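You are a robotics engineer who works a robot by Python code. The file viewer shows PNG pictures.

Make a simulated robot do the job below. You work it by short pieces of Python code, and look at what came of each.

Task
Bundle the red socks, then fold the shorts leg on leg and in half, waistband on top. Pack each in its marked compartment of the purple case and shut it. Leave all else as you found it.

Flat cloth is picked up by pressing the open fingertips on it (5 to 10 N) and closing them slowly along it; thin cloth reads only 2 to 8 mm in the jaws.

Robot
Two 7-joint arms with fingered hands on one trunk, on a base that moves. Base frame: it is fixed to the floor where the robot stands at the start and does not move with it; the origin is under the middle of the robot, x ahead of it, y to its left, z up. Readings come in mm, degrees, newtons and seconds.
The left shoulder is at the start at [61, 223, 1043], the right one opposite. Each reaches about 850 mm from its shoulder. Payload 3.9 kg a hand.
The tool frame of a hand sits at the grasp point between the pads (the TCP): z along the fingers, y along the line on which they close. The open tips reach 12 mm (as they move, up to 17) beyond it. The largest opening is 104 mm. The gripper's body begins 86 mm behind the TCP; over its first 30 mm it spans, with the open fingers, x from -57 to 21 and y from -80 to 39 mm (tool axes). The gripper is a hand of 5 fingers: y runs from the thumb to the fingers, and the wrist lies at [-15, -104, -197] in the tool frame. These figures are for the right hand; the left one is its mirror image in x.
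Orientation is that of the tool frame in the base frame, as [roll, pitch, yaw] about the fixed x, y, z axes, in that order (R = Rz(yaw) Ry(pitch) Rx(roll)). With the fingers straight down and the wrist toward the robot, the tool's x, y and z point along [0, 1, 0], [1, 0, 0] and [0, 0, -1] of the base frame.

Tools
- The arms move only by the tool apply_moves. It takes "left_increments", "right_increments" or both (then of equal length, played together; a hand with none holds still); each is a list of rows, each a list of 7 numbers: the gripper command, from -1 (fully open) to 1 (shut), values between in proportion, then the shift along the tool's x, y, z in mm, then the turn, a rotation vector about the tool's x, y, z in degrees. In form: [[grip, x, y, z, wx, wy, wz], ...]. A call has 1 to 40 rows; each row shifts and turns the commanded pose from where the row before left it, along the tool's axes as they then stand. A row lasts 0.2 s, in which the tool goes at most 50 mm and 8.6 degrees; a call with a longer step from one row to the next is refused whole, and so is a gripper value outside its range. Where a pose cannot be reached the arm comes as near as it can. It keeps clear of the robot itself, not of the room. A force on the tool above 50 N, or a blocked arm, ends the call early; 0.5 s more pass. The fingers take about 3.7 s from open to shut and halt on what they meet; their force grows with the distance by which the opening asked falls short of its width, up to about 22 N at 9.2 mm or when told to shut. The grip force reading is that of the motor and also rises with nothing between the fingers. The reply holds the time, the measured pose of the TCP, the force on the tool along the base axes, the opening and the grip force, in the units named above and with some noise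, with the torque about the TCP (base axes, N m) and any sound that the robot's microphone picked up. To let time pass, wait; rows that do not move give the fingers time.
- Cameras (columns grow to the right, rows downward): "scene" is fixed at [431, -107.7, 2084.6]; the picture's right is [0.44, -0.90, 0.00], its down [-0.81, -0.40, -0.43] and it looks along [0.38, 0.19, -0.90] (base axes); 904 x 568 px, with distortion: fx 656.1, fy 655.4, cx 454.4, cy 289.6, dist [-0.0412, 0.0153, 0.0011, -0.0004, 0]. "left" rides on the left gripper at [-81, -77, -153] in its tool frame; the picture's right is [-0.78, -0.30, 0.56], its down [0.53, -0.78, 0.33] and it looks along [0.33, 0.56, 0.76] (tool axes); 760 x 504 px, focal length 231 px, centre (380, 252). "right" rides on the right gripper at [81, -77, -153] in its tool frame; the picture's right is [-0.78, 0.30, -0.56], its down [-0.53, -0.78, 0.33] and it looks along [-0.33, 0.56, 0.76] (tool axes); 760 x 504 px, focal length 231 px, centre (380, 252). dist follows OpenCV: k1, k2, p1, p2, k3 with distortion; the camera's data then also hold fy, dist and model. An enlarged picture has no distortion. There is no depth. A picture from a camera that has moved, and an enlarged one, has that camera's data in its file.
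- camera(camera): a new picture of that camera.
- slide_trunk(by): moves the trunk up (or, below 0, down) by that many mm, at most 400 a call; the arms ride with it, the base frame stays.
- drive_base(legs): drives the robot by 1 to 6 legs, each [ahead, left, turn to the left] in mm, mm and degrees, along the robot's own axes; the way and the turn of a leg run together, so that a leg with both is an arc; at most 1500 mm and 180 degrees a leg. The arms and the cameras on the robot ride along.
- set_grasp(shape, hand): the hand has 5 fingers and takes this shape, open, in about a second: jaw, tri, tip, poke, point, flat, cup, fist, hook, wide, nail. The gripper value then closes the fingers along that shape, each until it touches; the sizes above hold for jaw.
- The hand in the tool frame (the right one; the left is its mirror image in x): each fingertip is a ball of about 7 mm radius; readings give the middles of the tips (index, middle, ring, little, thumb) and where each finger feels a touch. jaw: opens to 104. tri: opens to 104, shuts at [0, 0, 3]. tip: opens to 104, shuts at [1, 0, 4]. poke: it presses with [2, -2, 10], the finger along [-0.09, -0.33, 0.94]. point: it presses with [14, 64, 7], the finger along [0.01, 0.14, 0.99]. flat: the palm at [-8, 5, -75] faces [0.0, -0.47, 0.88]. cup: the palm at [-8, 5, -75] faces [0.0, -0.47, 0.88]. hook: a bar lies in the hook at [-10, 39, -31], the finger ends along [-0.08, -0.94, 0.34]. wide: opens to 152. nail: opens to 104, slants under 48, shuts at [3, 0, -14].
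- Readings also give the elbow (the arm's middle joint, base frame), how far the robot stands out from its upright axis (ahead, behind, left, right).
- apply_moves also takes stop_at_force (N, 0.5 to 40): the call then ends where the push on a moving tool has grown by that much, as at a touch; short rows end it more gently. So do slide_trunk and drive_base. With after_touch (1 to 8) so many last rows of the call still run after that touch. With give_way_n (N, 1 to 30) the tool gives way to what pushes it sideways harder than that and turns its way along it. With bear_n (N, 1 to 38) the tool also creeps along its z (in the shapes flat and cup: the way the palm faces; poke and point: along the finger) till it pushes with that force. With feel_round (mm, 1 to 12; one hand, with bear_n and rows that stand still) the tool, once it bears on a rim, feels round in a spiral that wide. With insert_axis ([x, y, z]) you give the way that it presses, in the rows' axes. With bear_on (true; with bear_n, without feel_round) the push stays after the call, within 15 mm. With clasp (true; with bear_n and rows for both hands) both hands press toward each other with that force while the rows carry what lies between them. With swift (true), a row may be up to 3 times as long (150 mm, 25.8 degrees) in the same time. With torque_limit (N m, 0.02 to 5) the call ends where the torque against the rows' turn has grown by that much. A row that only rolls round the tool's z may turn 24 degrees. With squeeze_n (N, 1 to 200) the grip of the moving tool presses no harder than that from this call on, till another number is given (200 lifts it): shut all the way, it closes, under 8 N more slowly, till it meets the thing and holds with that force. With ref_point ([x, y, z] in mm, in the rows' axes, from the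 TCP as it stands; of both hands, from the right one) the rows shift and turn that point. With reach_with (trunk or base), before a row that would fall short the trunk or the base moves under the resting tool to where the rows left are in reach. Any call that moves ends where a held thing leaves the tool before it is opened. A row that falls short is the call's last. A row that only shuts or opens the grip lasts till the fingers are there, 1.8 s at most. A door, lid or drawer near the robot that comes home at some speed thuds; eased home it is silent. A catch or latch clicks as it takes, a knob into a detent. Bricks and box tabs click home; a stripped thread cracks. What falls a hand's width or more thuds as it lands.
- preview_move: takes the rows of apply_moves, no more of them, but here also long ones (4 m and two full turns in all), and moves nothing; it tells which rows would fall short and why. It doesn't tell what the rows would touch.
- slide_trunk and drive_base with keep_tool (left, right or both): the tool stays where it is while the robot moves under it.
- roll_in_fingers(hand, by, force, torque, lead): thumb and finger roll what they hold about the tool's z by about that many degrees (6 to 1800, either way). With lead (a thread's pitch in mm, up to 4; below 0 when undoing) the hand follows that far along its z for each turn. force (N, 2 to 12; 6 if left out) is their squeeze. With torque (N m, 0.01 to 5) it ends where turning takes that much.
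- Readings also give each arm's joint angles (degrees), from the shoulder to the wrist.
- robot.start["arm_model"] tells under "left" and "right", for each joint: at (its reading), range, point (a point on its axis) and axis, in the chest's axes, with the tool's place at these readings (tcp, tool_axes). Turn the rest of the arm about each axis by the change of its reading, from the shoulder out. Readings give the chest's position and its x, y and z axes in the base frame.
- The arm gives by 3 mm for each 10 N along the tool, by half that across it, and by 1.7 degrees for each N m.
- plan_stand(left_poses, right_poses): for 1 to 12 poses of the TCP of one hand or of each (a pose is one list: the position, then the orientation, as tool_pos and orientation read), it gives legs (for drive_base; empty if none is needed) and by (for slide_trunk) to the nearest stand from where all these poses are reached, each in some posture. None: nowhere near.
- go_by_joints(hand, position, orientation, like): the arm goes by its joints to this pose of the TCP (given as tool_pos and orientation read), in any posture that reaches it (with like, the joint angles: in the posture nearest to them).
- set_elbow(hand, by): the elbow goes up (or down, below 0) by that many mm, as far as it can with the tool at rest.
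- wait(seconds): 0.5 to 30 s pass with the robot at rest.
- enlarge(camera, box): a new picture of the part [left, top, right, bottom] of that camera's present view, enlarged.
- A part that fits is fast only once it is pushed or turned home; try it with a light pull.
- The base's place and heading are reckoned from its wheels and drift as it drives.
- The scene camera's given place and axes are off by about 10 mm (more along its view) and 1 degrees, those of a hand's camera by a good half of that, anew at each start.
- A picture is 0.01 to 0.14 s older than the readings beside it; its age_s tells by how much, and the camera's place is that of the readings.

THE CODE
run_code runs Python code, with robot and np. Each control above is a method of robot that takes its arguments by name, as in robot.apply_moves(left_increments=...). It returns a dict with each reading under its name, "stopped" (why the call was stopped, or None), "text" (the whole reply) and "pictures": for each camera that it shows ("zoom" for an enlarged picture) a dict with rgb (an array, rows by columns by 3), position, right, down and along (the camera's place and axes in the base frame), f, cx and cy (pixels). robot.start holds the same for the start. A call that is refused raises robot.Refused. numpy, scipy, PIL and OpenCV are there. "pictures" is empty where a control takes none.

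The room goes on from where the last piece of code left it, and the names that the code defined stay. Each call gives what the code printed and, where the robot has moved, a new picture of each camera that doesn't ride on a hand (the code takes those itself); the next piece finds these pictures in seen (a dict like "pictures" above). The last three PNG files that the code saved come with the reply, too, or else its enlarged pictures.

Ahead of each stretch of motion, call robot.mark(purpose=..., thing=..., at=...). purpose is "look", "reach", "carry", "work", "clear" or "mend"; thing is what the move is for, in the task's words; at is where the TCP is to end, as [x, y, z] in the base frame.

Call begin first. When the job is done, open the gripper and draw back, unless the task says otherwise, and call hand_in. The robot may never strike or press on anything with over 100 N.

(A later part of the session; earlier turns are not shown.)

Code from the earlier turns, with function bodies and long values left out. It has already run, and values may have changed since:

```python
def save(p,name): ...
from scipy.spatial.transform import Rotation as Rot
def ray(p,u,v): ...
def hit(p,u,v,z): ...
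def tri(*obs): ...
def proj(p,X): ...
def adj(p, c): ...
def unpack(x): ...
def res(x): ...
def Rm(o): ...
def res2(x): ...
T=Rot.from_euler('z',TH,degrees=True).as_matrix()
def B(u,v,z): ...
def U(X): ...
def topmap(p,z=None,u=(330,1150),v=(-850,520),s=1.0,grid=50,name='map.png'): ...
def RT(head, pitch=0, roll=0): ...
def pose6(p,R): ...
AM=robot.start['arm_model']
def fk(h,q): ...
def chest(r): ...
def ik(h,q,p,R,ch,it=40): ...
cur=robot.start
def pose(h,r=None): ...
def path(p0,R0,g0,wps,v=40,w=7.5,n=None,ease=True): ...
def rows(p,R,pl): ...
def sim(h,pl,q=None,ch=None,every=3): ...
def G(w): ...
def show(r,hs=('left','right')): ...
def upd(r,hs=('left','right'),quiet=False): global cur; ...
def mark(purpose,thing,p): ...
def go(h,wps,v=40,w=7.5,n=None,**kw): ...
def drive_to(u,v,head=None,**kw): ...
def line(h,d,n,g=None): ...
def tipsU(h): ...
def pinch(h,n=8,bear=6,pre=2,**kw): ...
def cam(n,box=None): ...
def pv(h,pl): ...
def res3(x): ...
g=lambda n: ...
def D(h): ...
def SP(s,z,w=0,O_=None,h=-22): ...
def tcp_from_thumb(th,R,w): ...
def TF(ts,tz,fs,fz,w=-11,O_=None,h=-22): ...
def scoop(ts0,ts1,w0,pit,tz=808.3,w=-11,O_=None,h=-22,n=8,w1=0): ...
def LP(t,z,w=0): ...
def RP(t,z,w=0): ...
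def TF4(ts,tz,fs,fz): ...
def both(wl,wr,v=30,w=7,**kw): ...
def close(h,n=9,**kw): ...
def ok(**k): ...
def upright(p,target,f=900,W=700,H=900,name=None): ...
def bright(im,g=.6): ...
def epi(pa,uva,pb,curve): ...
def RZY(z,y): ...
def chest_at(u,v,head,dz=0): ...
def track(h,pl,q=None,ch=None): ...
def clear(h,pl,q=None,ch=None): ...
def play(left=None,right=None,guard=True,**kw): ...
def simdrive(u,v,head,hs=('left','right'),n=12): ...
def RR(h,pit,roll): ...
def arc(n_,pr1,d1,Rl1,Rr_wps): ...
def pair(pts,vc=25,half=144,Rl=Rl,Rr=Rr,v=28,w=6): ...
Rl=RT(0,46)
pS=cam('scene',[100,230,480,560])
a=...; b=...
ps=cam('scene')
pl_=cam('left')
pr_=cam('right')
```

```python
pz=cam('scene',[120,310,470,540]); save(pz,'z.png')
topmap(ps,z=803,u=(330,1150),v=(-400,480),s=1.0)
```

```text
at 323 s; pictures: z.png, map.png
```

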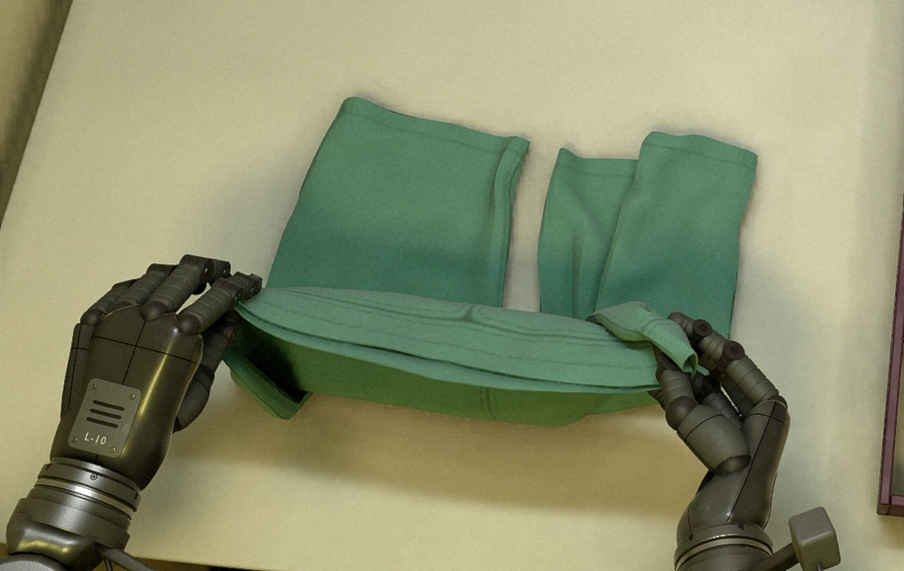

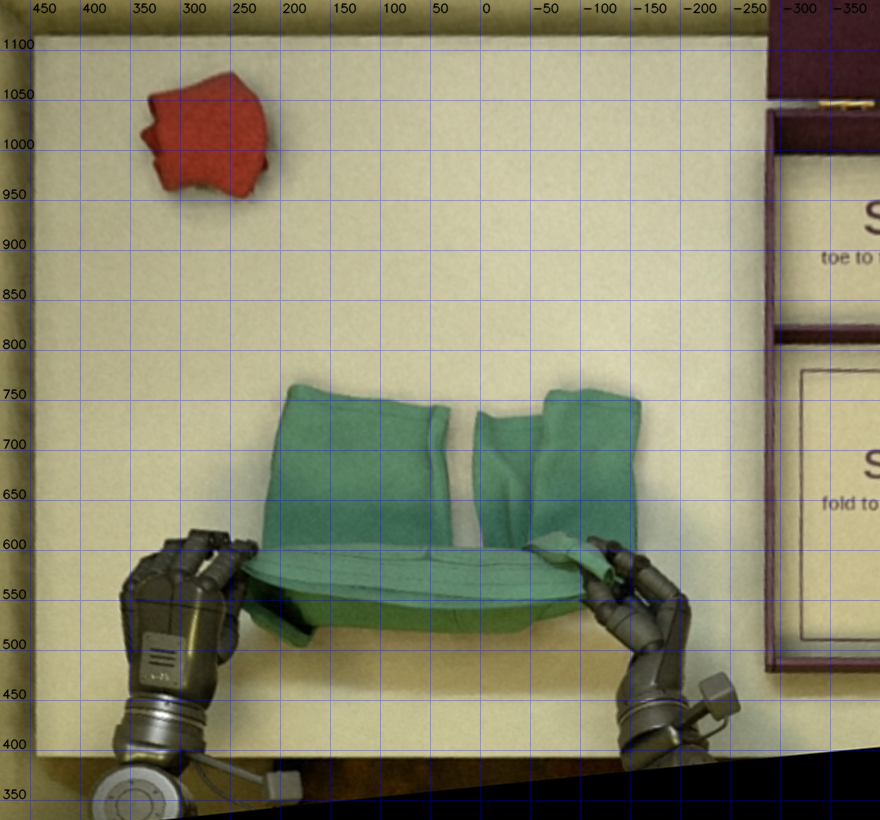

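```python
def RU(a): return Rot.from_rotvec(np.radians(a)*D(0)).as_matrix()   # about table u; a>0: left side goes up
def RV(a): return Rot.from_euler('z',a,degrees=True).as_matrix()
Rl0=RT(-8,42); Rr0=RR(45,88,132)
def duo(u,v,z,tilt=0,yaw=0,sp=288,Rl=None,Rr=None,fr=1.0):
    """left TCP given; right one at spacing sp; tilt>0: right higher; yaw>0: right farther"""
    M=RV(yaw)@RU(-tilt); pl=B(u,v,z); pr=pl+M@(D(-90)*sp)
    Mh=RV(yaw*fr)@RU(-tilt*fr)
    return (pl,Mh@(Rl0 if Rl is None else Rl),1),(pr,Mh@(Rr0 if Rr is None else Rr),1)
def duos(L,v=28,w=6): return both([x[0] for x in L],[x[1] for x in L],v=v,w=w)
for uu in (760,790,820):
    L=[duo(620,160,1130,3),duo(uu-50,190,1245,11),duo(uu,210,1290,15)]
    a,b=duos(L); print(uu,len(a),ok(left=a,right=b))
    for h,pl in(('left',a),('right',b)):
        bad,E,Wr,Q,er=clear(h,pl); print(h,bad,'tcp',U(pl[-1][0]).round(),'elb',E[-1].round(),'maxv',E[:,1].max().round(),'wr',Wr[-1].round(),Q[-1].round(),er.max().round(1))
print(AM['right']['range'])
```

```text
760 17 ok
left [] tcp [ 760.  210. 1290.] elb [ 282.  289. 1221.] maxv 361.0 wr [ 555.  272. 1353.] [ 84.  53. -53.  66.  77. -36.  10.] 0.0
right [] tcp [ 760.  -68. 1365.] elb [ 371. -283. 1271.] maxv -283.0 wr [ 560. -125. 1447.] [ 94. -21. -25.  40.   4. -75. 136.] 0.2
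790 18 ok
left [] tcp [ 790.  210. 1290.] elb [ 308.  265. 1229.] maxv 361.0 wr [ 585.  272. 1353.] [ 87.  46. -53.  55.  81. -35.   2.] 0.0
right [] tcp [ 790.  -68. 1365.] elb [ 356. -276. 1326.] maxv -276.0 wr [ 596. -138. 1449.] [105. -22. -27.  16.  10. -61. 135.] 20.2
820 18 row 17, 18 (row 17: joint 2 at its end (1 is at the shoulder); short by 16.0 mm and 1.0 degrees; no clear posture reaches the last
left [] tcp [ 820.  210. 1290.] elb [ 335.  233. 1243.] maxv 361.0 wr [ 615.  272. 1353.] [ 90.  39. -53.  41.  87. -35. -10.] 0.1
right [] tcp [ 820.  -68. 1365.] elb [ 359. -284. 1328.] maxv -277.0 wr [ 611. -158. 1439.] [110. -22. -25.   3.  10. -52. 133.] 44.6
[[-66.0, 170.0], [-23.0, 147.0], [-147.0, 147.0], [2.0, 144.0], [-164.0, 164.0], [-115.0, 115.0], [-172.0, 172.0]]
at 323 s; pictures: scene
```

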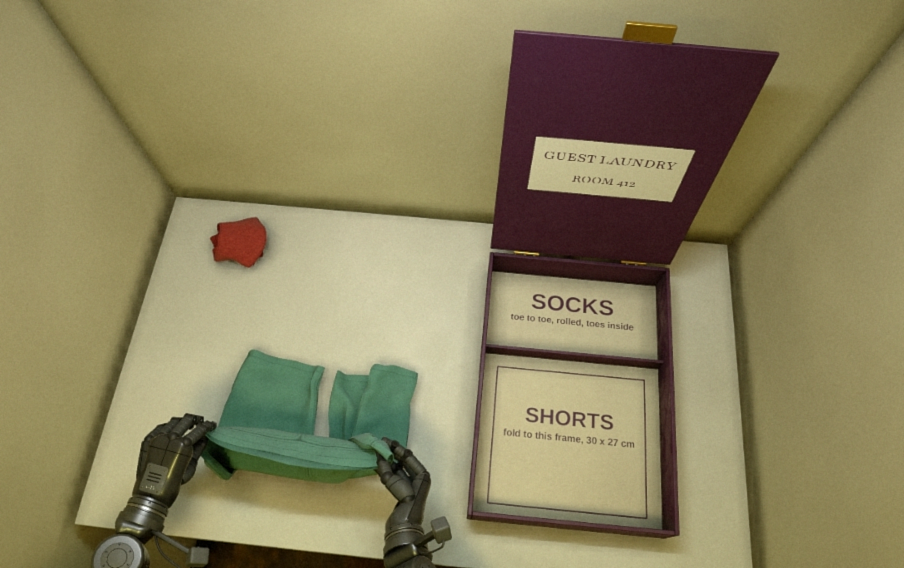

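```python
print(robot.camera(camera='scene').get('time_s'))
L=[duo(620,160,1130,3),duo(705,188,1245,11),duo(750,205,1290,15)]
a,b=duos(L,v=26)
mark('mend','shorts',a[-1][0])
r=play(left=a,right=b)
pl_=cam('left'); save(pl_,'l.png')
pr_=cam('right'); save(pr_,'r.png')
```

```text
None
t 328.2 stopped None base [  56.3 -187.7] -0.2 chest z 1233.1
left tcp [ 750.3  204.4 1290.3] z [0.66, -0.28, -0.69] y [0.74, 0.07, 0.67] F [ 1.2 -1.8 -2.5] w 3.2 gf 21.9 elb [ 273.  295. 1219.] q [ 83.  55. -52.  71.  74. -36.  15.]
right tcp [ 750.7  -74.  1364. ] z [0.71, 0.67, -0.22] y [0.51, -0.7, -0.5] F [-0.3  0.1 -1.7] w 4.8 gf 22.2 elb [ 383. -349. 1314.] q [103.  -8. -63.  48.  38. -73. 153.]
  > left joints allow a turn about the tool's z of: [50.0, -120.0]
  > right joints allow a turn about the tool's z of: [30.0, -120.0]
  > stops so far: 1
at 328 s; pictures: scene, l.png, r.png
```

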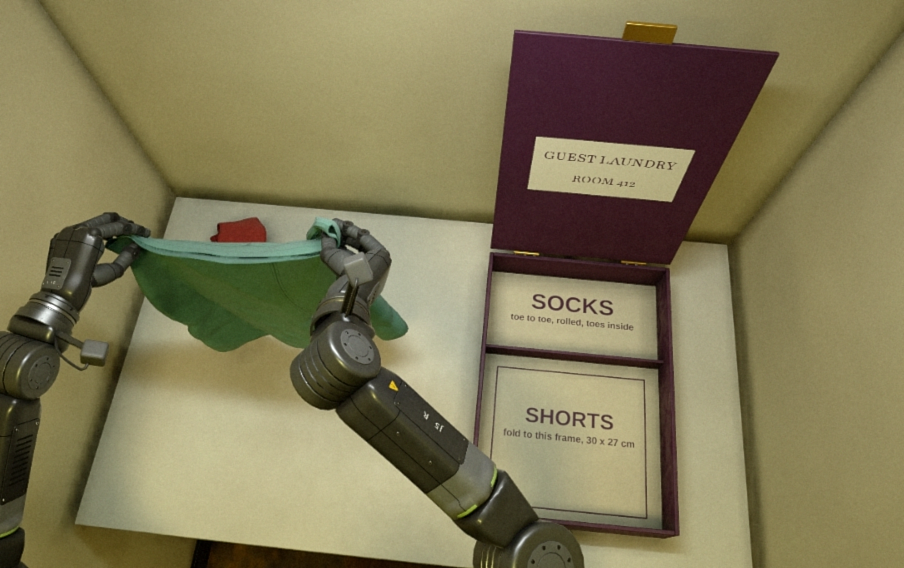

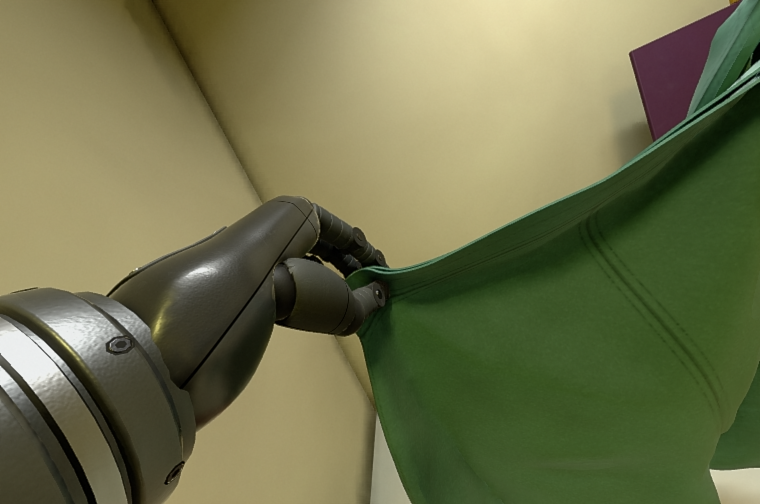

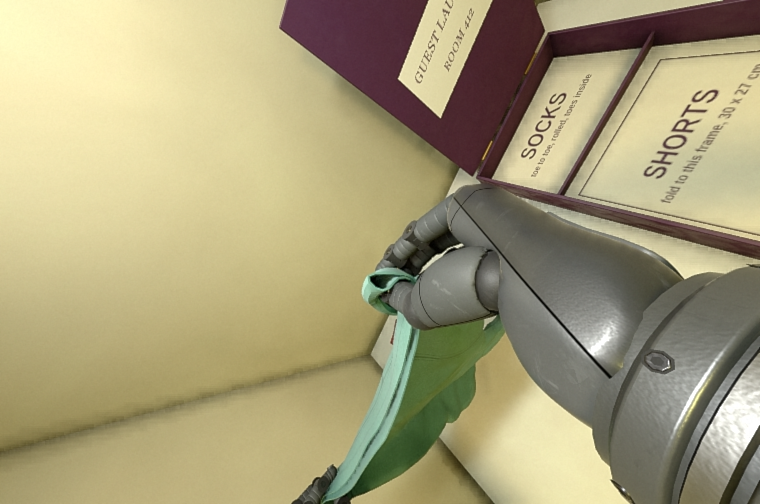

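```python
pz=cam('scene',[100,190,430,400]); save(pz,'z.png')
pz2=cam('right',[340,290,560,500]); save(pz2,'z2.png')
```

```text
at 331 s; pictures: z.png, z2.png
```

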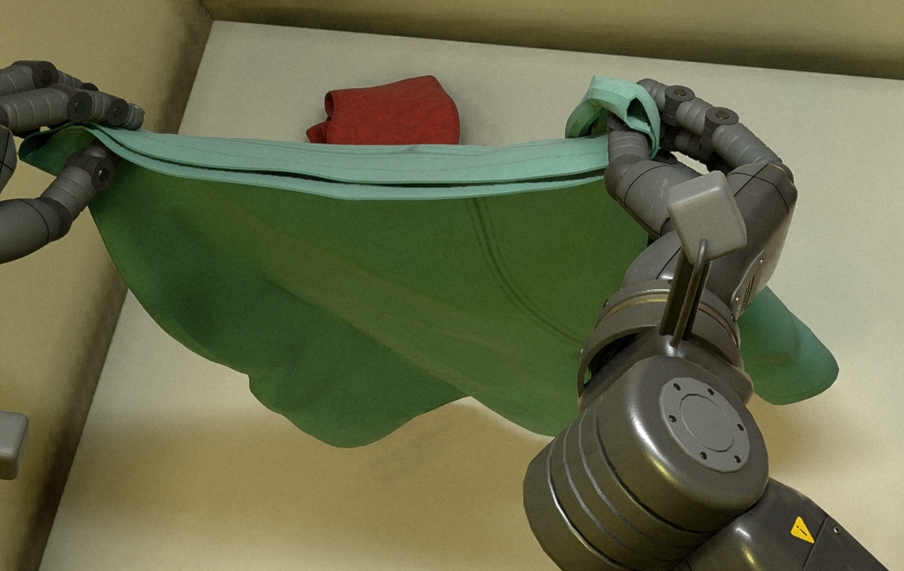

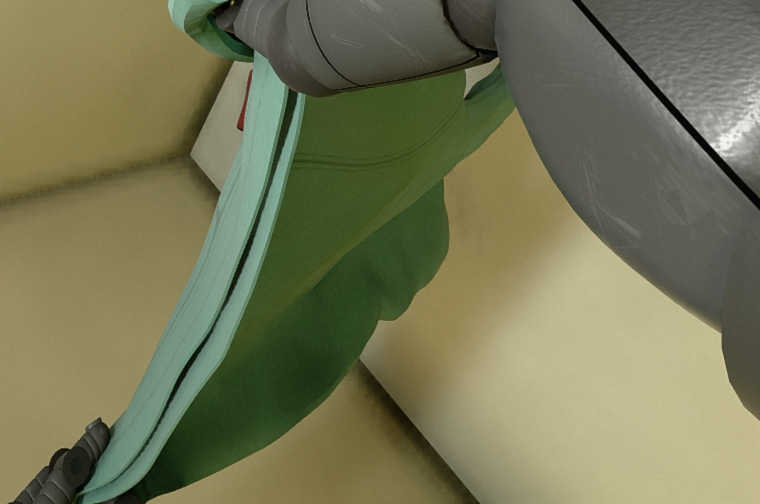

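```python
for a_,b_ in [((249,376),(380,321)),((300,428),(412,300)),((350,447),(445,255)),((470,397),(443,180))]:
    X,e=tri((pz,*a_),(pz2,*b_)); print(U(X).round(),e.round(1))
for q in [(249,376),(350,447),(470,397),(545,435),(780,404),(838,365)]:
    print(q,[U(hit(pz,*q,z)).round().tolist() for z in (810,850,900,950)])
# projections into left cam
pl_=cam('left')
for P in [(770,200,830),(760,100,840),(770,0,900),(770,-100,900)]:
    print(P,proj(pl_,B(*P)[None]).round())
```

```text
[728. 237. 994.] [5.1 5.1]
[715. 216. 956.] [3. 3.]
[725. 206. 877.] [1.9 1.9]
[743. 102. 965.] [0.4 0.4]
(249, 376) [[795.0, 326.0, 810.0], [782.0, 307.0, 850.0], [765.0, 284.0, 900.0], [748.0, 261.0, 950.0]]
(350, 447) [[746.0, 234.0, 810.0], [734.0, 219.0, 850.0], [719.0, 199.0, 900.0], [704.0, 179.0, 950.0]]
(470, 397) [[795.0, 152.0, 810.0], [782.0, 139.0, 850.0], [765.0, 123.0, 900.0], [748.0, 106.0, 950.0]]
(545, 435) [[770.0, 89.0, 810.0], [758.0, 78.0, 850.0], [742.0, 64.0, 900.0], [726.0, 50.0, 950.0]]
(780, 404) [[813.0, -86.0, 810.0], [799.0, -92.0, 850.0], [781.0, -99.0, 900.0], [764.0, -106.0, 950.0]]
(838, 365) [[849.0, -127.0, 810.0], [834.0, -131.0, 850.0], [815.0, -136.0, 900.0], [796.0, -142.0, 950.0]]
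(770, 200, 830) [[524. 578.]]
(760, 100, 840) [[610. 574.]]
(770, 0, 900) [[687. 515.]]
(770, -100, 900) [[790. 496.]]
at 331 s; pictures: none, as the robot has not moved
```

```python
mark('carry','shorts',B(868,204,1290))
r=drive_to(174,-188,0)
L=[duo(845,203,1255,15,3),duo(770,185,1190,12,5),duo(705,160,1125,6,3),duo(672,135,1070,1,0)]
a,b=duos(L,v=22); print(len(a),ok(left=a,right=b))
for h,pl in(('left',a),('right',b)):
    bad,E,Wr,Q,er=clear(h,pl); print(h,bad,'tcp',U(pl[-1][0]).round(),'elb',E[-1].round(),'maxv',E[:,1].max().round(),'wr',Wr[-1].round(),Q[-1].round(),'q7max',Q[:,6].max().round(),er.max().round(1))
```

```text
t 333.1 stopped None base [ 179.9 -185.8] 0.3 chest z 1233.1
left tcp [ 868.5  209.  1291. ] z [0.67, -0.28, -0.69] y [0.73, 0.08, 0.67] F [ 1.4 -1.8 -2.6] w 3.2 gf 21.5 elb [ 391.  296. 1219.] q [ 83.  55. -52.  71.  74. -36.  15.]
right tcp [ 870.2  -69.5 1364.7] z [0.71, 0.67, -0.22] y [0.51, -0.7, -0.5] F [-0.5  0.5 -1.6] w 4.8 gf 22.0 elb [ 505. -347. 1314.] q [103.  -8. -63.  48.  38. -73. 153.]
  > stops so far: 1
19 ok
left [] tcp [ 672.  135. 1070.] elb [ 231.  364. 1196.] maxv 364.0 wr [ 467.  180. 1146.] [ 34.  84. -49. 127.  -7. -33.  90.] q7max 90.0 0.2
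right [] tcp [ 672. -153. 1075.] elb [ 398. -476.  985.] maxv -350.0 wr [ 472. -228. 1142.] [ 38.  15. -55. 122.  -5. -84. 171.] q7max 171.0 0.3
at 333 s; pictures: scene
```

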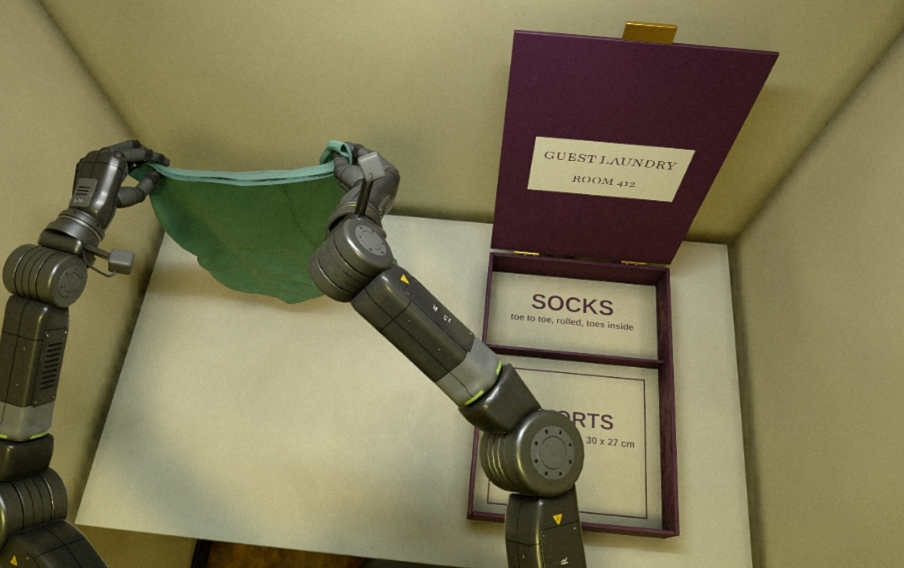

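```python
Rr1=RR(45,88,120)
L=[duo(845,205,1255,15,3),duo(770,190,1190,13,5),duo(705,165,1125,8,3,Rr=RR(45,88,126)),duo(672,140,1075,3,0,Rr=Rr1,Rl=RT(-3,44))]
a,b=duos(L,v=22); print(len(a),ok(left=a,right=b))
for h,pl in(('left',a),('right',b)):
    bad,E,Wr,Q,er=clear(h,pl); print(h,bad,'tcp',U(pl[-1][0]).round(),'elb',E[-1].round(),'maxv',E[:,1].max().round(),'wr',Wr[-1].round(),Q[-1].round(),'q7max',Q[:,6].max().round(),er.max().round(1))
mark('work','shorts',a[-1][0])
r=play(left=a,right=b)
pz=cam('scene',[100,190,470,430]); save(pz,'z.png')
pr_=cam('right'); save(pr_,'r.png')
```

```text
18 ok
left [] tcp [ 672.  140. 1075.] elb [ 232.  363. 1190.] maxv 364.0 wr [ 461.  170. 1143.] [ 32.  83. -47. 128. -11. -40.  95.] q7max 95.0 0.3
right [] tcp [ 672. -148. 1090.] elb [ 428. -489. 1017.] maxv -350.0 wr [ 464. -214. 1140.] [ 46.  18. -65. 121. -11. -86. 171.] q7max 171.0 0.3
t 341.7 stopped None base [ 179.8 -185.7] 0.3 chest z 1233.4
left tcp [ 672.4  140.  1074.8] z [0.69, -0.07, -0.72] y [0.72, -0.0, 0.7] F [ 1.5 -1.4 -2.6] w 3.2 gf 21.8 elb [ 231.  359. 1190.] q [ 30.  82. -45. 128. -10. -40.  94.]
right tcp [ 672.1 -147.1 1089.1] z [0.71, 0.7, -0.08] y [0.6, -0.65, -0.47] F [-0.5  0.7 -0.7] w 4.8 gf 21.9 elb [ 395. -464.  981.] q [ 37.  12. -56. 121. -15. -84. 160.]
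  > left joints allow a turn about the tool's z of: [30.0, -90.0]
  > right joints allow a turn about the tool's z of: [70.0, -360.0]
  > stops so far: 1
at 342 s; pictures: scene, z.png, r.png
```

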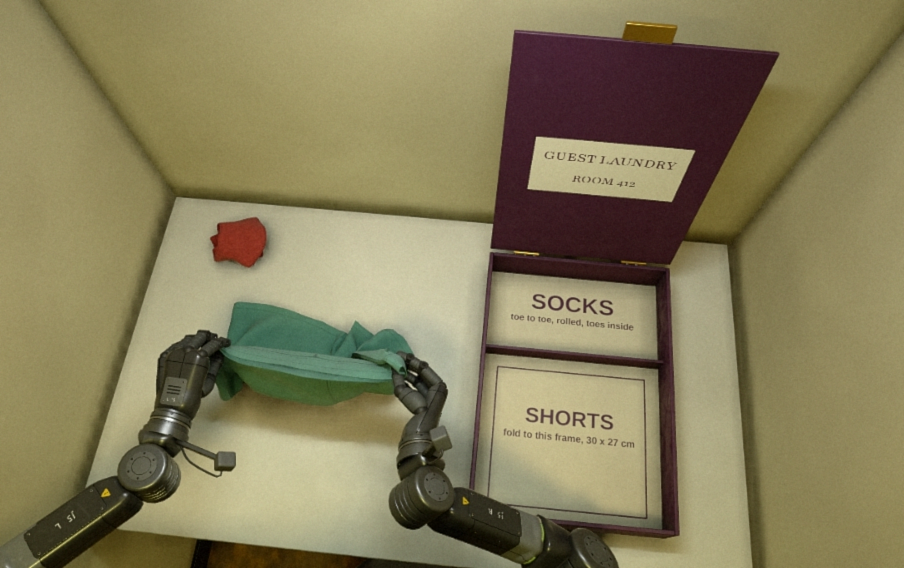

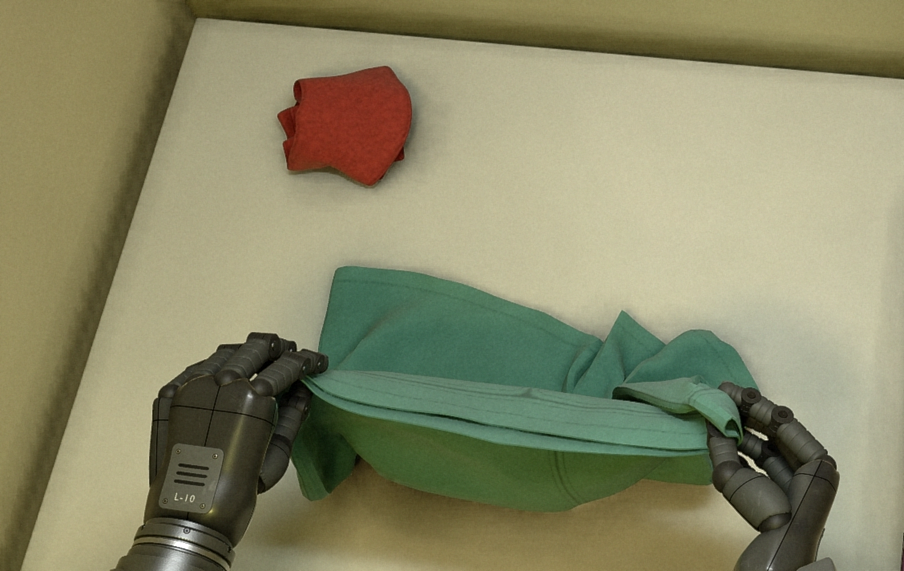

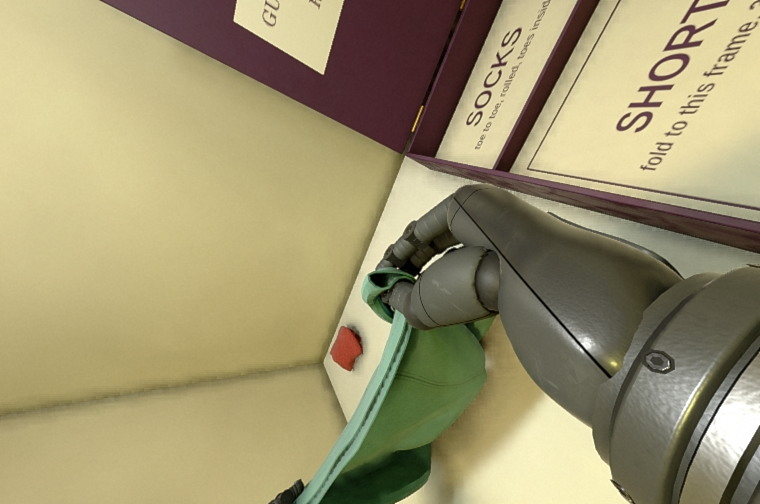

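```python
topmap(pz,z=803,u=(560,1120),v=(-300,420),s=1.3)
pl_=cam('left'); save(pl_,'l.png')
```

```text
at 342 s; pictures: map.png, l.png
```

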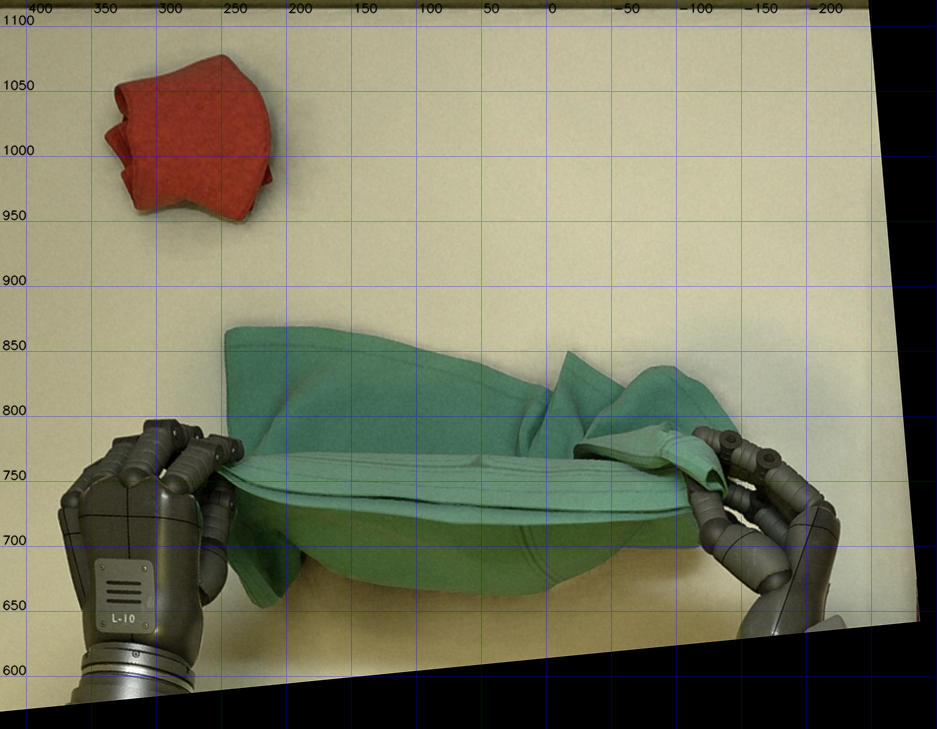

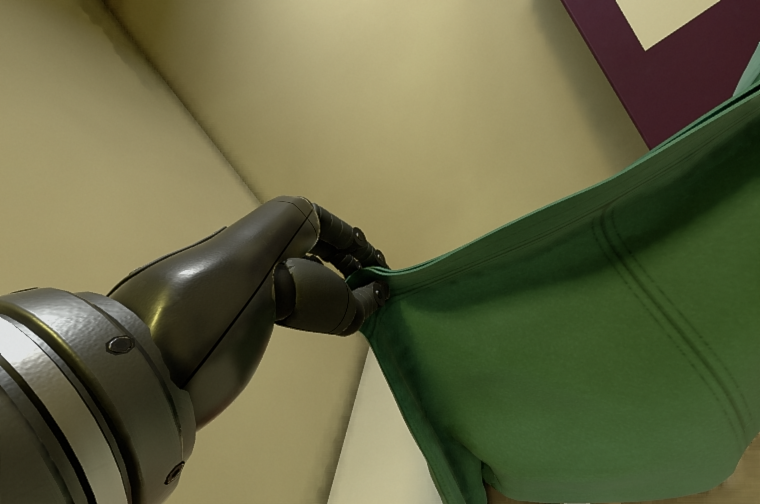

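```python
mark('work','shorts',B(590,132,1075))
r=drive_to(98,-194,0)
pz=cam('scene',[100,250,470,490]); save(pz,'z.png')
topmap(pz,z=803,u=(450,950),v=(-300,420),s=1.3)
```

```text
t 343.8 stopped None base [ 102.  -195.6] -0.4 chest z 1233.4
left tcp [ 594.5  129.2 1074.3] z [0.69, -0.08, -0.72] y [0.72, -0.01, 0.7] F [ 1.5 -1.4 -3.2] w 3.2 gf 21.8 elb [ 153.  351. 1190.] q [ 30.  82. -45. 128. -11. -40.  94.]
right tcp [ 592.4 -158.4 1089.1] z [0.71, 0.7, -0.08] y [0.59, -0.66, -0.47] F [-0.5  0.5 -1. ] w 4.8 gf 22.0 elb [ 313. -473.  981.] q [ 37.  12. -56. 121. -15. -84. 160.]
  > stops so far: 1
at 344 s; pictures: scene, z.png, map.png
```

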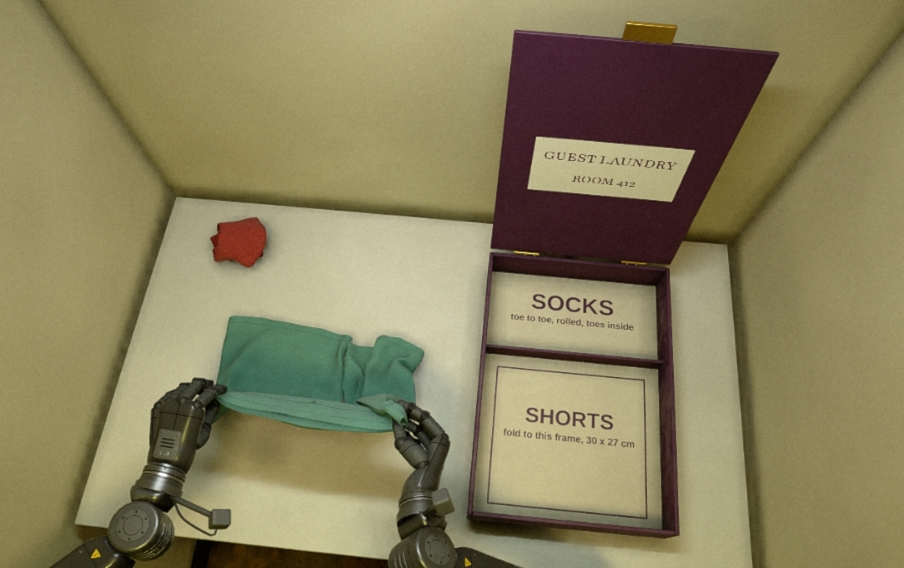

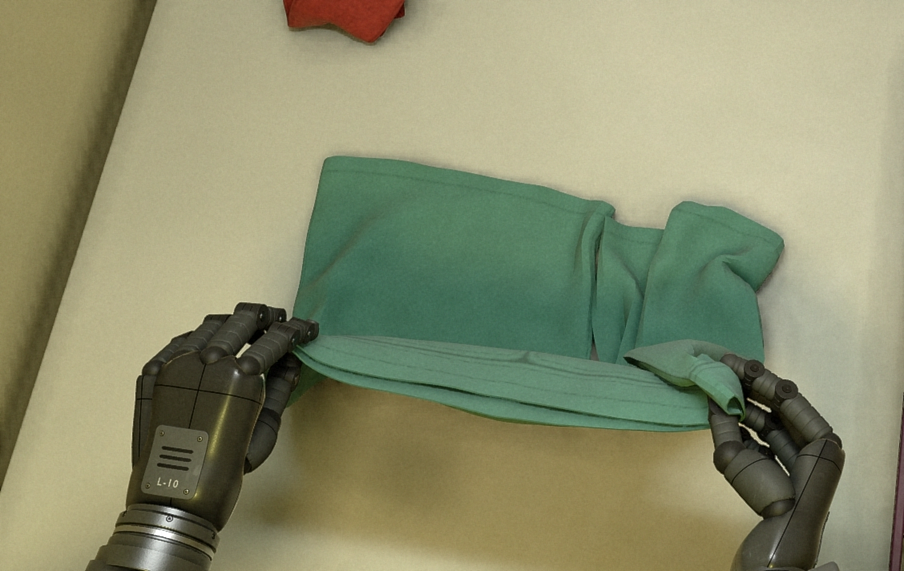

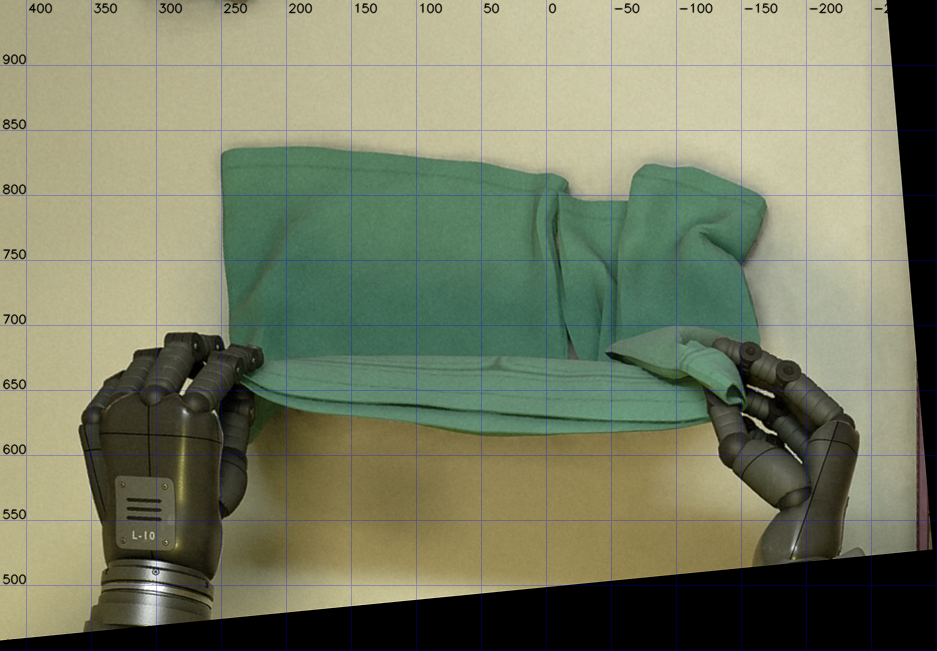

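```python
Rl2=RU(8)@RT(-3,50); Rl3=RU(14)@RT(-3,54)
wl=[(B(515,128,985),Rl2,1),(B(455,127,905),Rl3,1)]
for hd,uu in((45,465),(55,465),(60,465)):
    wr=[(B(520,-159,1000),RR((45+hd)/2,88,118),1),(B(uu,-159,935),RR(hd,88,115),1)]
    a,b=both(wl,wr,v=22,w=6); print(hd,len(a),ok(left=a,right=b))
    for h,pl in(('left',a),('right',b)):
        bad,E,Wr,Q,er=clear(h,pl); print(h,bad,'tcp',U(pl[-1][0]).round(),'elb',E[-1].round(),'maxv',E[:,1].max().round(),'wr',Wr[-1].round(),Q[-1].round(),'q7max',Q[:,6].max().round(),er.max().round(1))
```

```text
45 12 ok
left [] tcp [455. 127. 905.] elb [ 120.  345. 1138.] maxv 356.0 wr [235. 145. 942.] [ -1.  76. -63. 123. -78. -66. 117.] q7max 117.0 0.2
right [] tcp [ 465. -159.  935.] elb [ 116. -490.  914.] maxv -473.0 wr [ 255. -226.  972.] [ -0.  16. -60. 119. -53. -60. 171.] q7max 171.0 0.3
55 12 ok
left [] tcp [455. 127. 905.] elb [ 120.  345. 1138.] maxv 356.0 wr [235. 145. 942.] [ -1.  76. -63. 123. -78. -66. 117.] q7max 117.0 0.2
right [] tcp [ 465. -159.  935.] elb [ 147. -536.  931.] maxv -474.0 wr [ 270. -262.  972.] [  6.  25. -62. 122. -43. -54. 171.] q7max 171.0 0.3
60 12 ok
left [] tcp [455. 127. 905.] elb [ 120.  345. 1138.] maxv 356.0 wr [235. 145. 942.] [ -1.  76. -63. 123. -78. -66. 117.] q7max 117.0 0.2
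right [] tcp [ 465. -159.  935.] elb [ 161. -556.  942.] maxv -475.0 wr [ 280. -278.  972.] [  9.  28. -63. 122. -39. -50. 171.] q7max 171.0 0.3
at 344 s; pictures: scene
```

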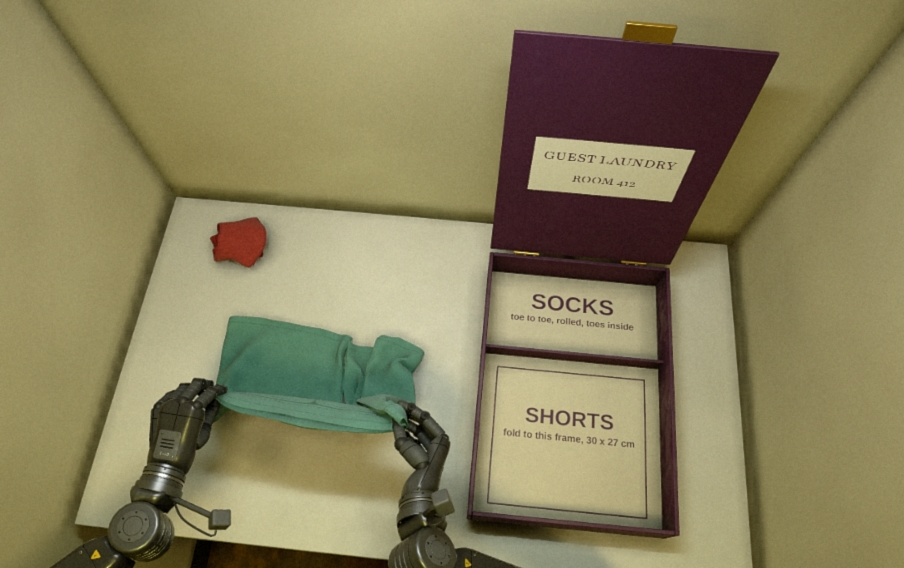

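```python
wr=[(B(520,-159,1000),RR(48,88,118),1),(B(465,-159,935),RR(52,88,113),1)]
a,b=both(wl,wr,v=22,w=6)
mark('work','shorts',a[-1][0])
r=play(left=a,right=b)
pz=cam('scene',[90,280,490,550]); save(pz,'z.png')
pl_=cam('left'); save(pl_,'l.png')
topmap(pz,z=803,u=(380,900),v=(-300,420),s=1.3)
```

```text
t 347.8 stopped None base [ 102.2 -195.5] -0.4 chest z 1233.8
left tcp [454.6 126.8 905.8] z [0.81, 0.1, -0.58] y [0.59, -0.23, 0.77] F [ 2.  -1.4 -3.4] w 3.2 gf 22.3 elb [ 121.  344. 1142.] q [ -0.  77. -64. 123. -78. -66. 118.]
right tcp [ 465.2 -159.   935.5] z [0.61, 0.79, -0.04] y [0.72, -0.58, -0.39] F [-0.4  1.  -0.5] w 4.8 gf 22.6 elb [  67. -475.  914.] q [-10.  13. -47. 121. -46. -43. 155.]
  > left joints allow a turn about the tool's z of: [80.0, -180.0]
  > right joints allow a turn about the tool's z of: [110.0, -30.0]
  > stops so far: 1
at 348 s; pictures: scene, z.png, l.png, map.png
```

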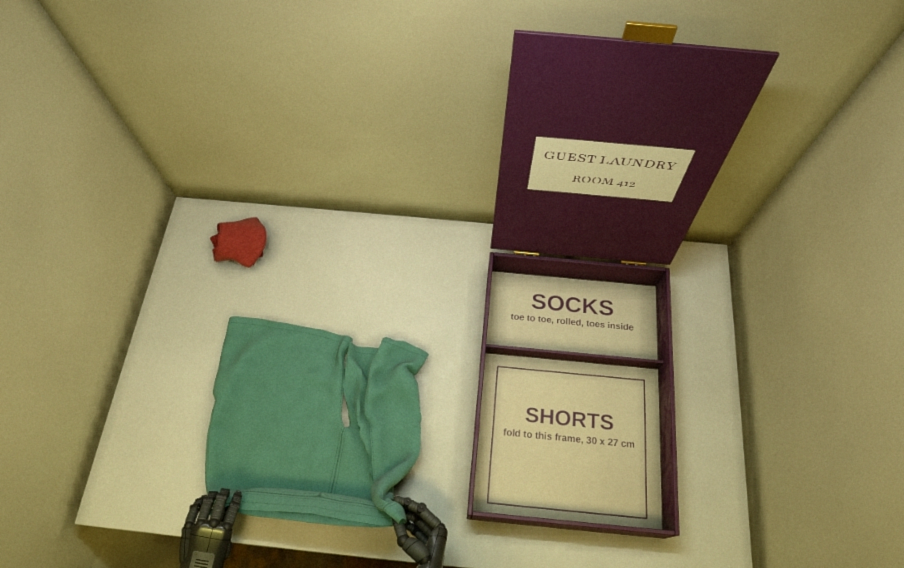

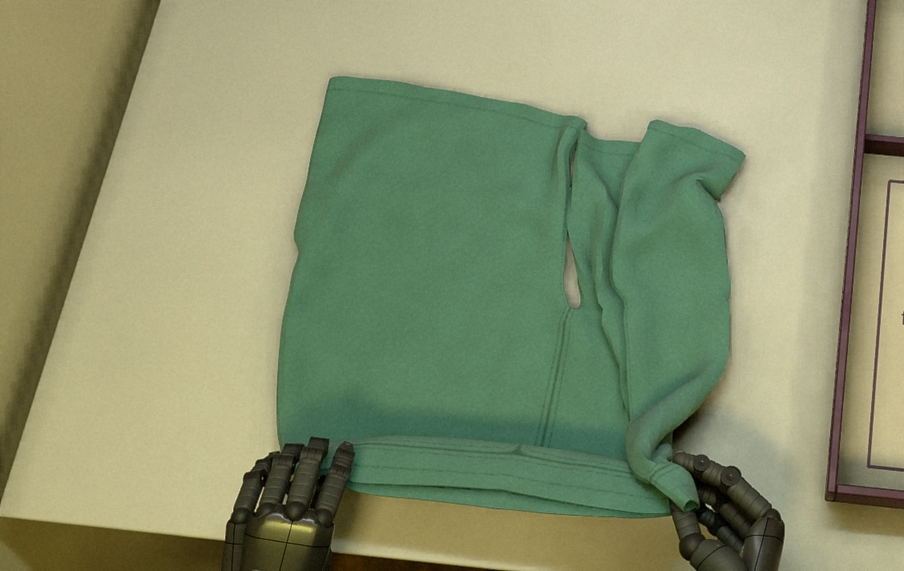

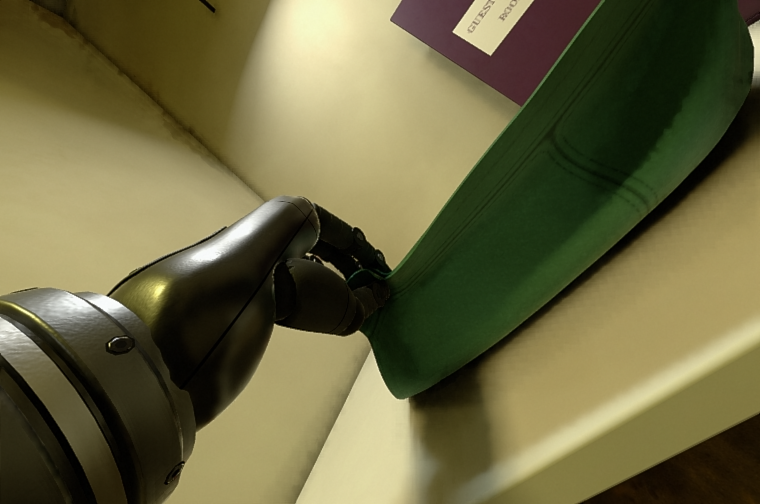

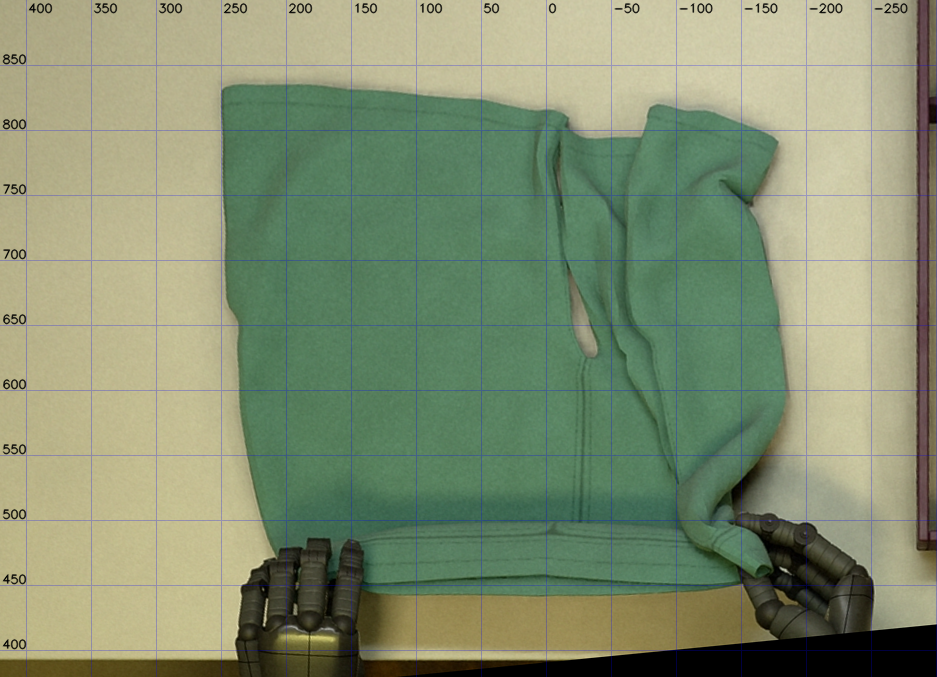

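```python
z1=cam('right',[300,200,520,380]); save(z1,'z1.png')
z2=cam('scene',[340,450,460,550]); save(z2,'z2.png')
pr_=cam('right'); save(pr_,'r.png')
print(tipsU('right'))
print((T.T@pose('right')[1]).round(2))
```

```text
[[ 477.6 -163.   935.2]
 [ 470.3 -158.8  922.5]
 [ 460.5 -155.2  907.6]
 [ 449.  -163.5  893.5]
 [ 464.5 -158.4  935.1]]
[[ 0.3  0.7  0.6]
 [-0.2 -0.6  0.8]
 [ 0.9 -0.4 -0. ]]
at 348 s; pictures: z1.png, z2.png, r.png
```

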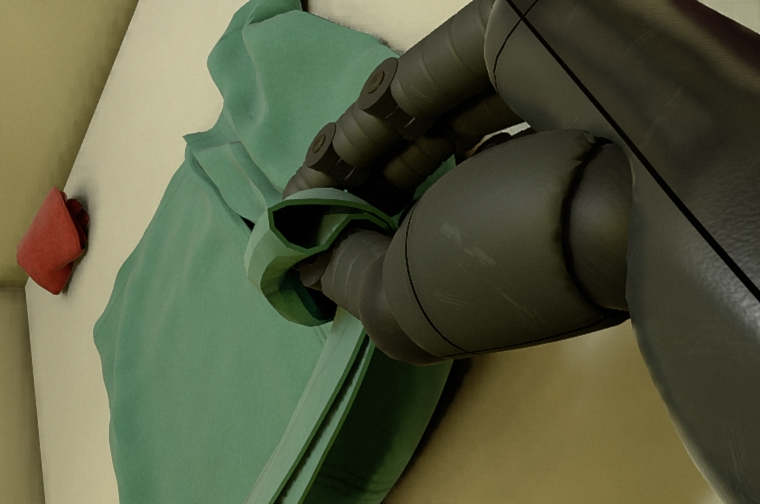

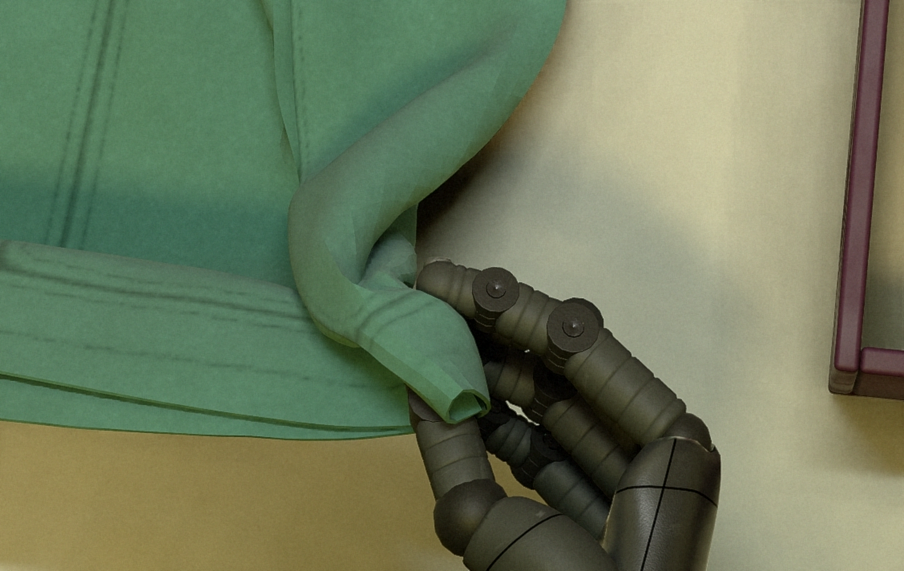

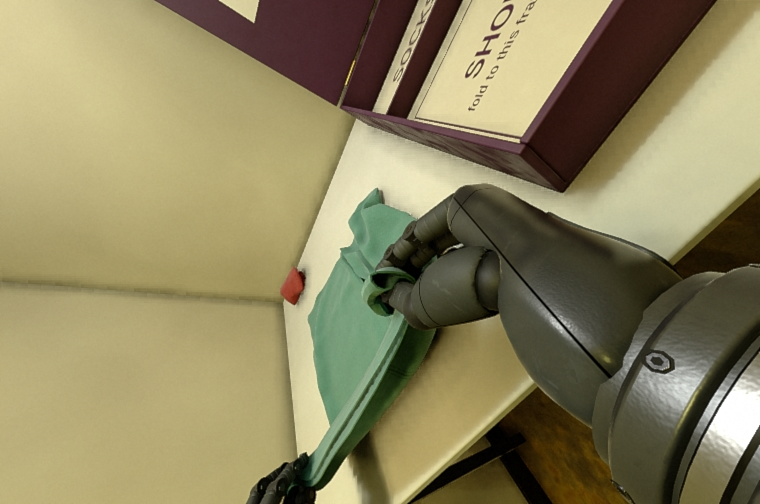

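```python
wl=[(B(410,126,850),RU(10)@RT(-3,54),1),(B(380,125,814),RU(4)@RT(-3,56),1)]
for hd,pit,rl,P in((55,88,105,(440,-138,905)),(60,80,100,(430,-140,905)),(60,70,90,(420,-140,900)),(55,60,85,(410,-140,895))):
    wr=[(B(*P),RR(hd,pit,rl),1)]
    a,b=both(wl,wr,v=20,w=6); print(hd,len(a),ok(left=a,right=b), np.linalg.norm(np.array([x[0] for x in a])-np.array([x[0] for x in b]),axis=1).round())
    for h,pl in(('left',a),('right',b)):
        bad,E,Wr,Q,er=clear(h,pl); print(h,bad,'tcp',U(pl[-1][0]).round(),'elb',E[-1].round(),'maxv',E[:,1].max().round(),'wr',Wr[-1].round(),Q[-1].round(),'q7max',Q[:,6].max().round(),er.max().round(1))
```

```text
55 8 ok [287. 286. 284. 283. 283. 284. 284. 285.]
left [] tcp [380. 125. 814.] elb [  94.  321. 1081.] maxv 344.0 wr [159. 150. 840.] [ -8.  66. -70. 105. -94. -78. 138.] q7max 138.0 0.2
right [] tcp [ 440. -138.  905.] elb [  39. -464.  917.] maxv -464.0 wr [ 241. -239.  924.] [-14.  11. -47. 113. -65. -33. 164.] q7max 164.0 0.1
60 8 ok [287. 286. 285. 284. 284. 284. 284. 285.]
left [] tcp [380. 125. 814.] elb [  94.  321. 1081.] maxv 344.0 wr [159. 150. 840.] [ -8.  66. -70. 105. -94. -78. 138.] q7max 138.0 0.2
right [] tcp [ 430. -140.  905.] elb [  65. -500.  920.] maxv -475.0 wr [ 242. -255.  942.] [-10.  18. -52. 118. -53. -39. 149.] q7max 155.0 0.2
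60 8 ok [287. 286. 284. 283. 282. 282. 281. 281.]
left [] tcp [380. 125. 814.] elb [  94.  321. 1081.] maxv 344.0 wr [159. 150. 840.] [ -8.  66. -70. 105. -94. -78. 138.] q7max 138.0 0.2
right [] tcp [ 420. -140.  900.] elb [  80. -512.  922.] maxv -476.0 wr [ 234. -253.  953.] [ -7.  20. -57. 120. -52. -46. 136.] q7max 154.0 0.2
55 9 ok [287. 286. 284. 283. 281. 280. 279. 279. 279.]
left [] tcp [380. 125. 814.] elb [  95.  321. 1081.] maxv 344.0 wr [159. 150. 840.] [ -8.  66. -70. 105. -94. -78. 138.] q7max 138.0 0.1
right [] tcp [ 410. -140.  895.] elb [  81. -494.  917.] maxv -476.0 wr [ 221. -231.  973.] [ -6.  17. -60. 122. -51. -58. 124.] q7max 154.0 0.3
at 348 s; pictures: scene
```

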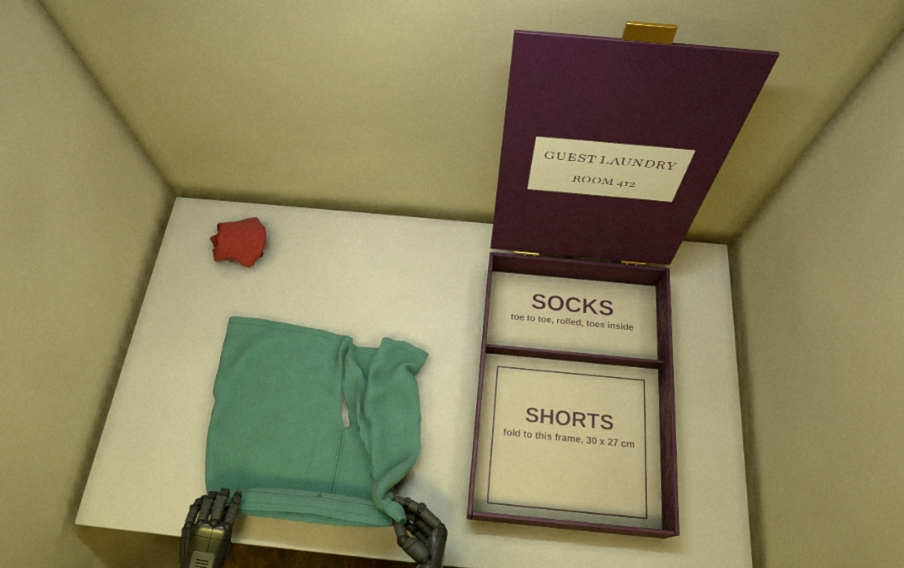

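```python
wr=[(B(420,-140,898),RR(55,70,92),1)]
a,b=both(wl,wr,v=20,w=6)
mark('work','shorts',a[-1][0])
r=play(left=a,right=b,stop_at_force=None) if False else play(left=a,right=b)
pz=cam('scene',[90,290,490,568]); save(pz,'z.png')
pl_=cam('left'); save(pl_,'l.png')
topmap(pz,z=803,u=(330,880),v=(-300,420),s=1.3)
```

```text
t 350.2 stopped None base [ 102.2 -195.5] -0.4 chest z 1233.4
left tcp [380.9 125.1 813. ] z [0.83, -0.0, -0.56] y [0.55, -0.09, 0.83] F [ 2.2 -0.9 -2.7] w 3.2 gf 21.9 elb [  96.  318. 1080.] q [ -8.  65. -70. 105. -95. -78. 138.]
right tcp [ 420.  -140.1  897.6] z [0.54, 0.77, -0.34] y [0.81, -0.58, -0.03] F [ 0.   0.  -0.3] w 4.8 gf 22.0 elb [  63. -488.  917.] q [-10.  15. -56. 120. -56. -49. 137.]
  > left joints allow a turn about the tool's z of: [110.0, -210.0]
  > right joints allow a turn about the tool's z of: [0.0, -330.0]
  > stops so far: 1
at 350 s; pictures: scene, z.png, l.png, map.png
```

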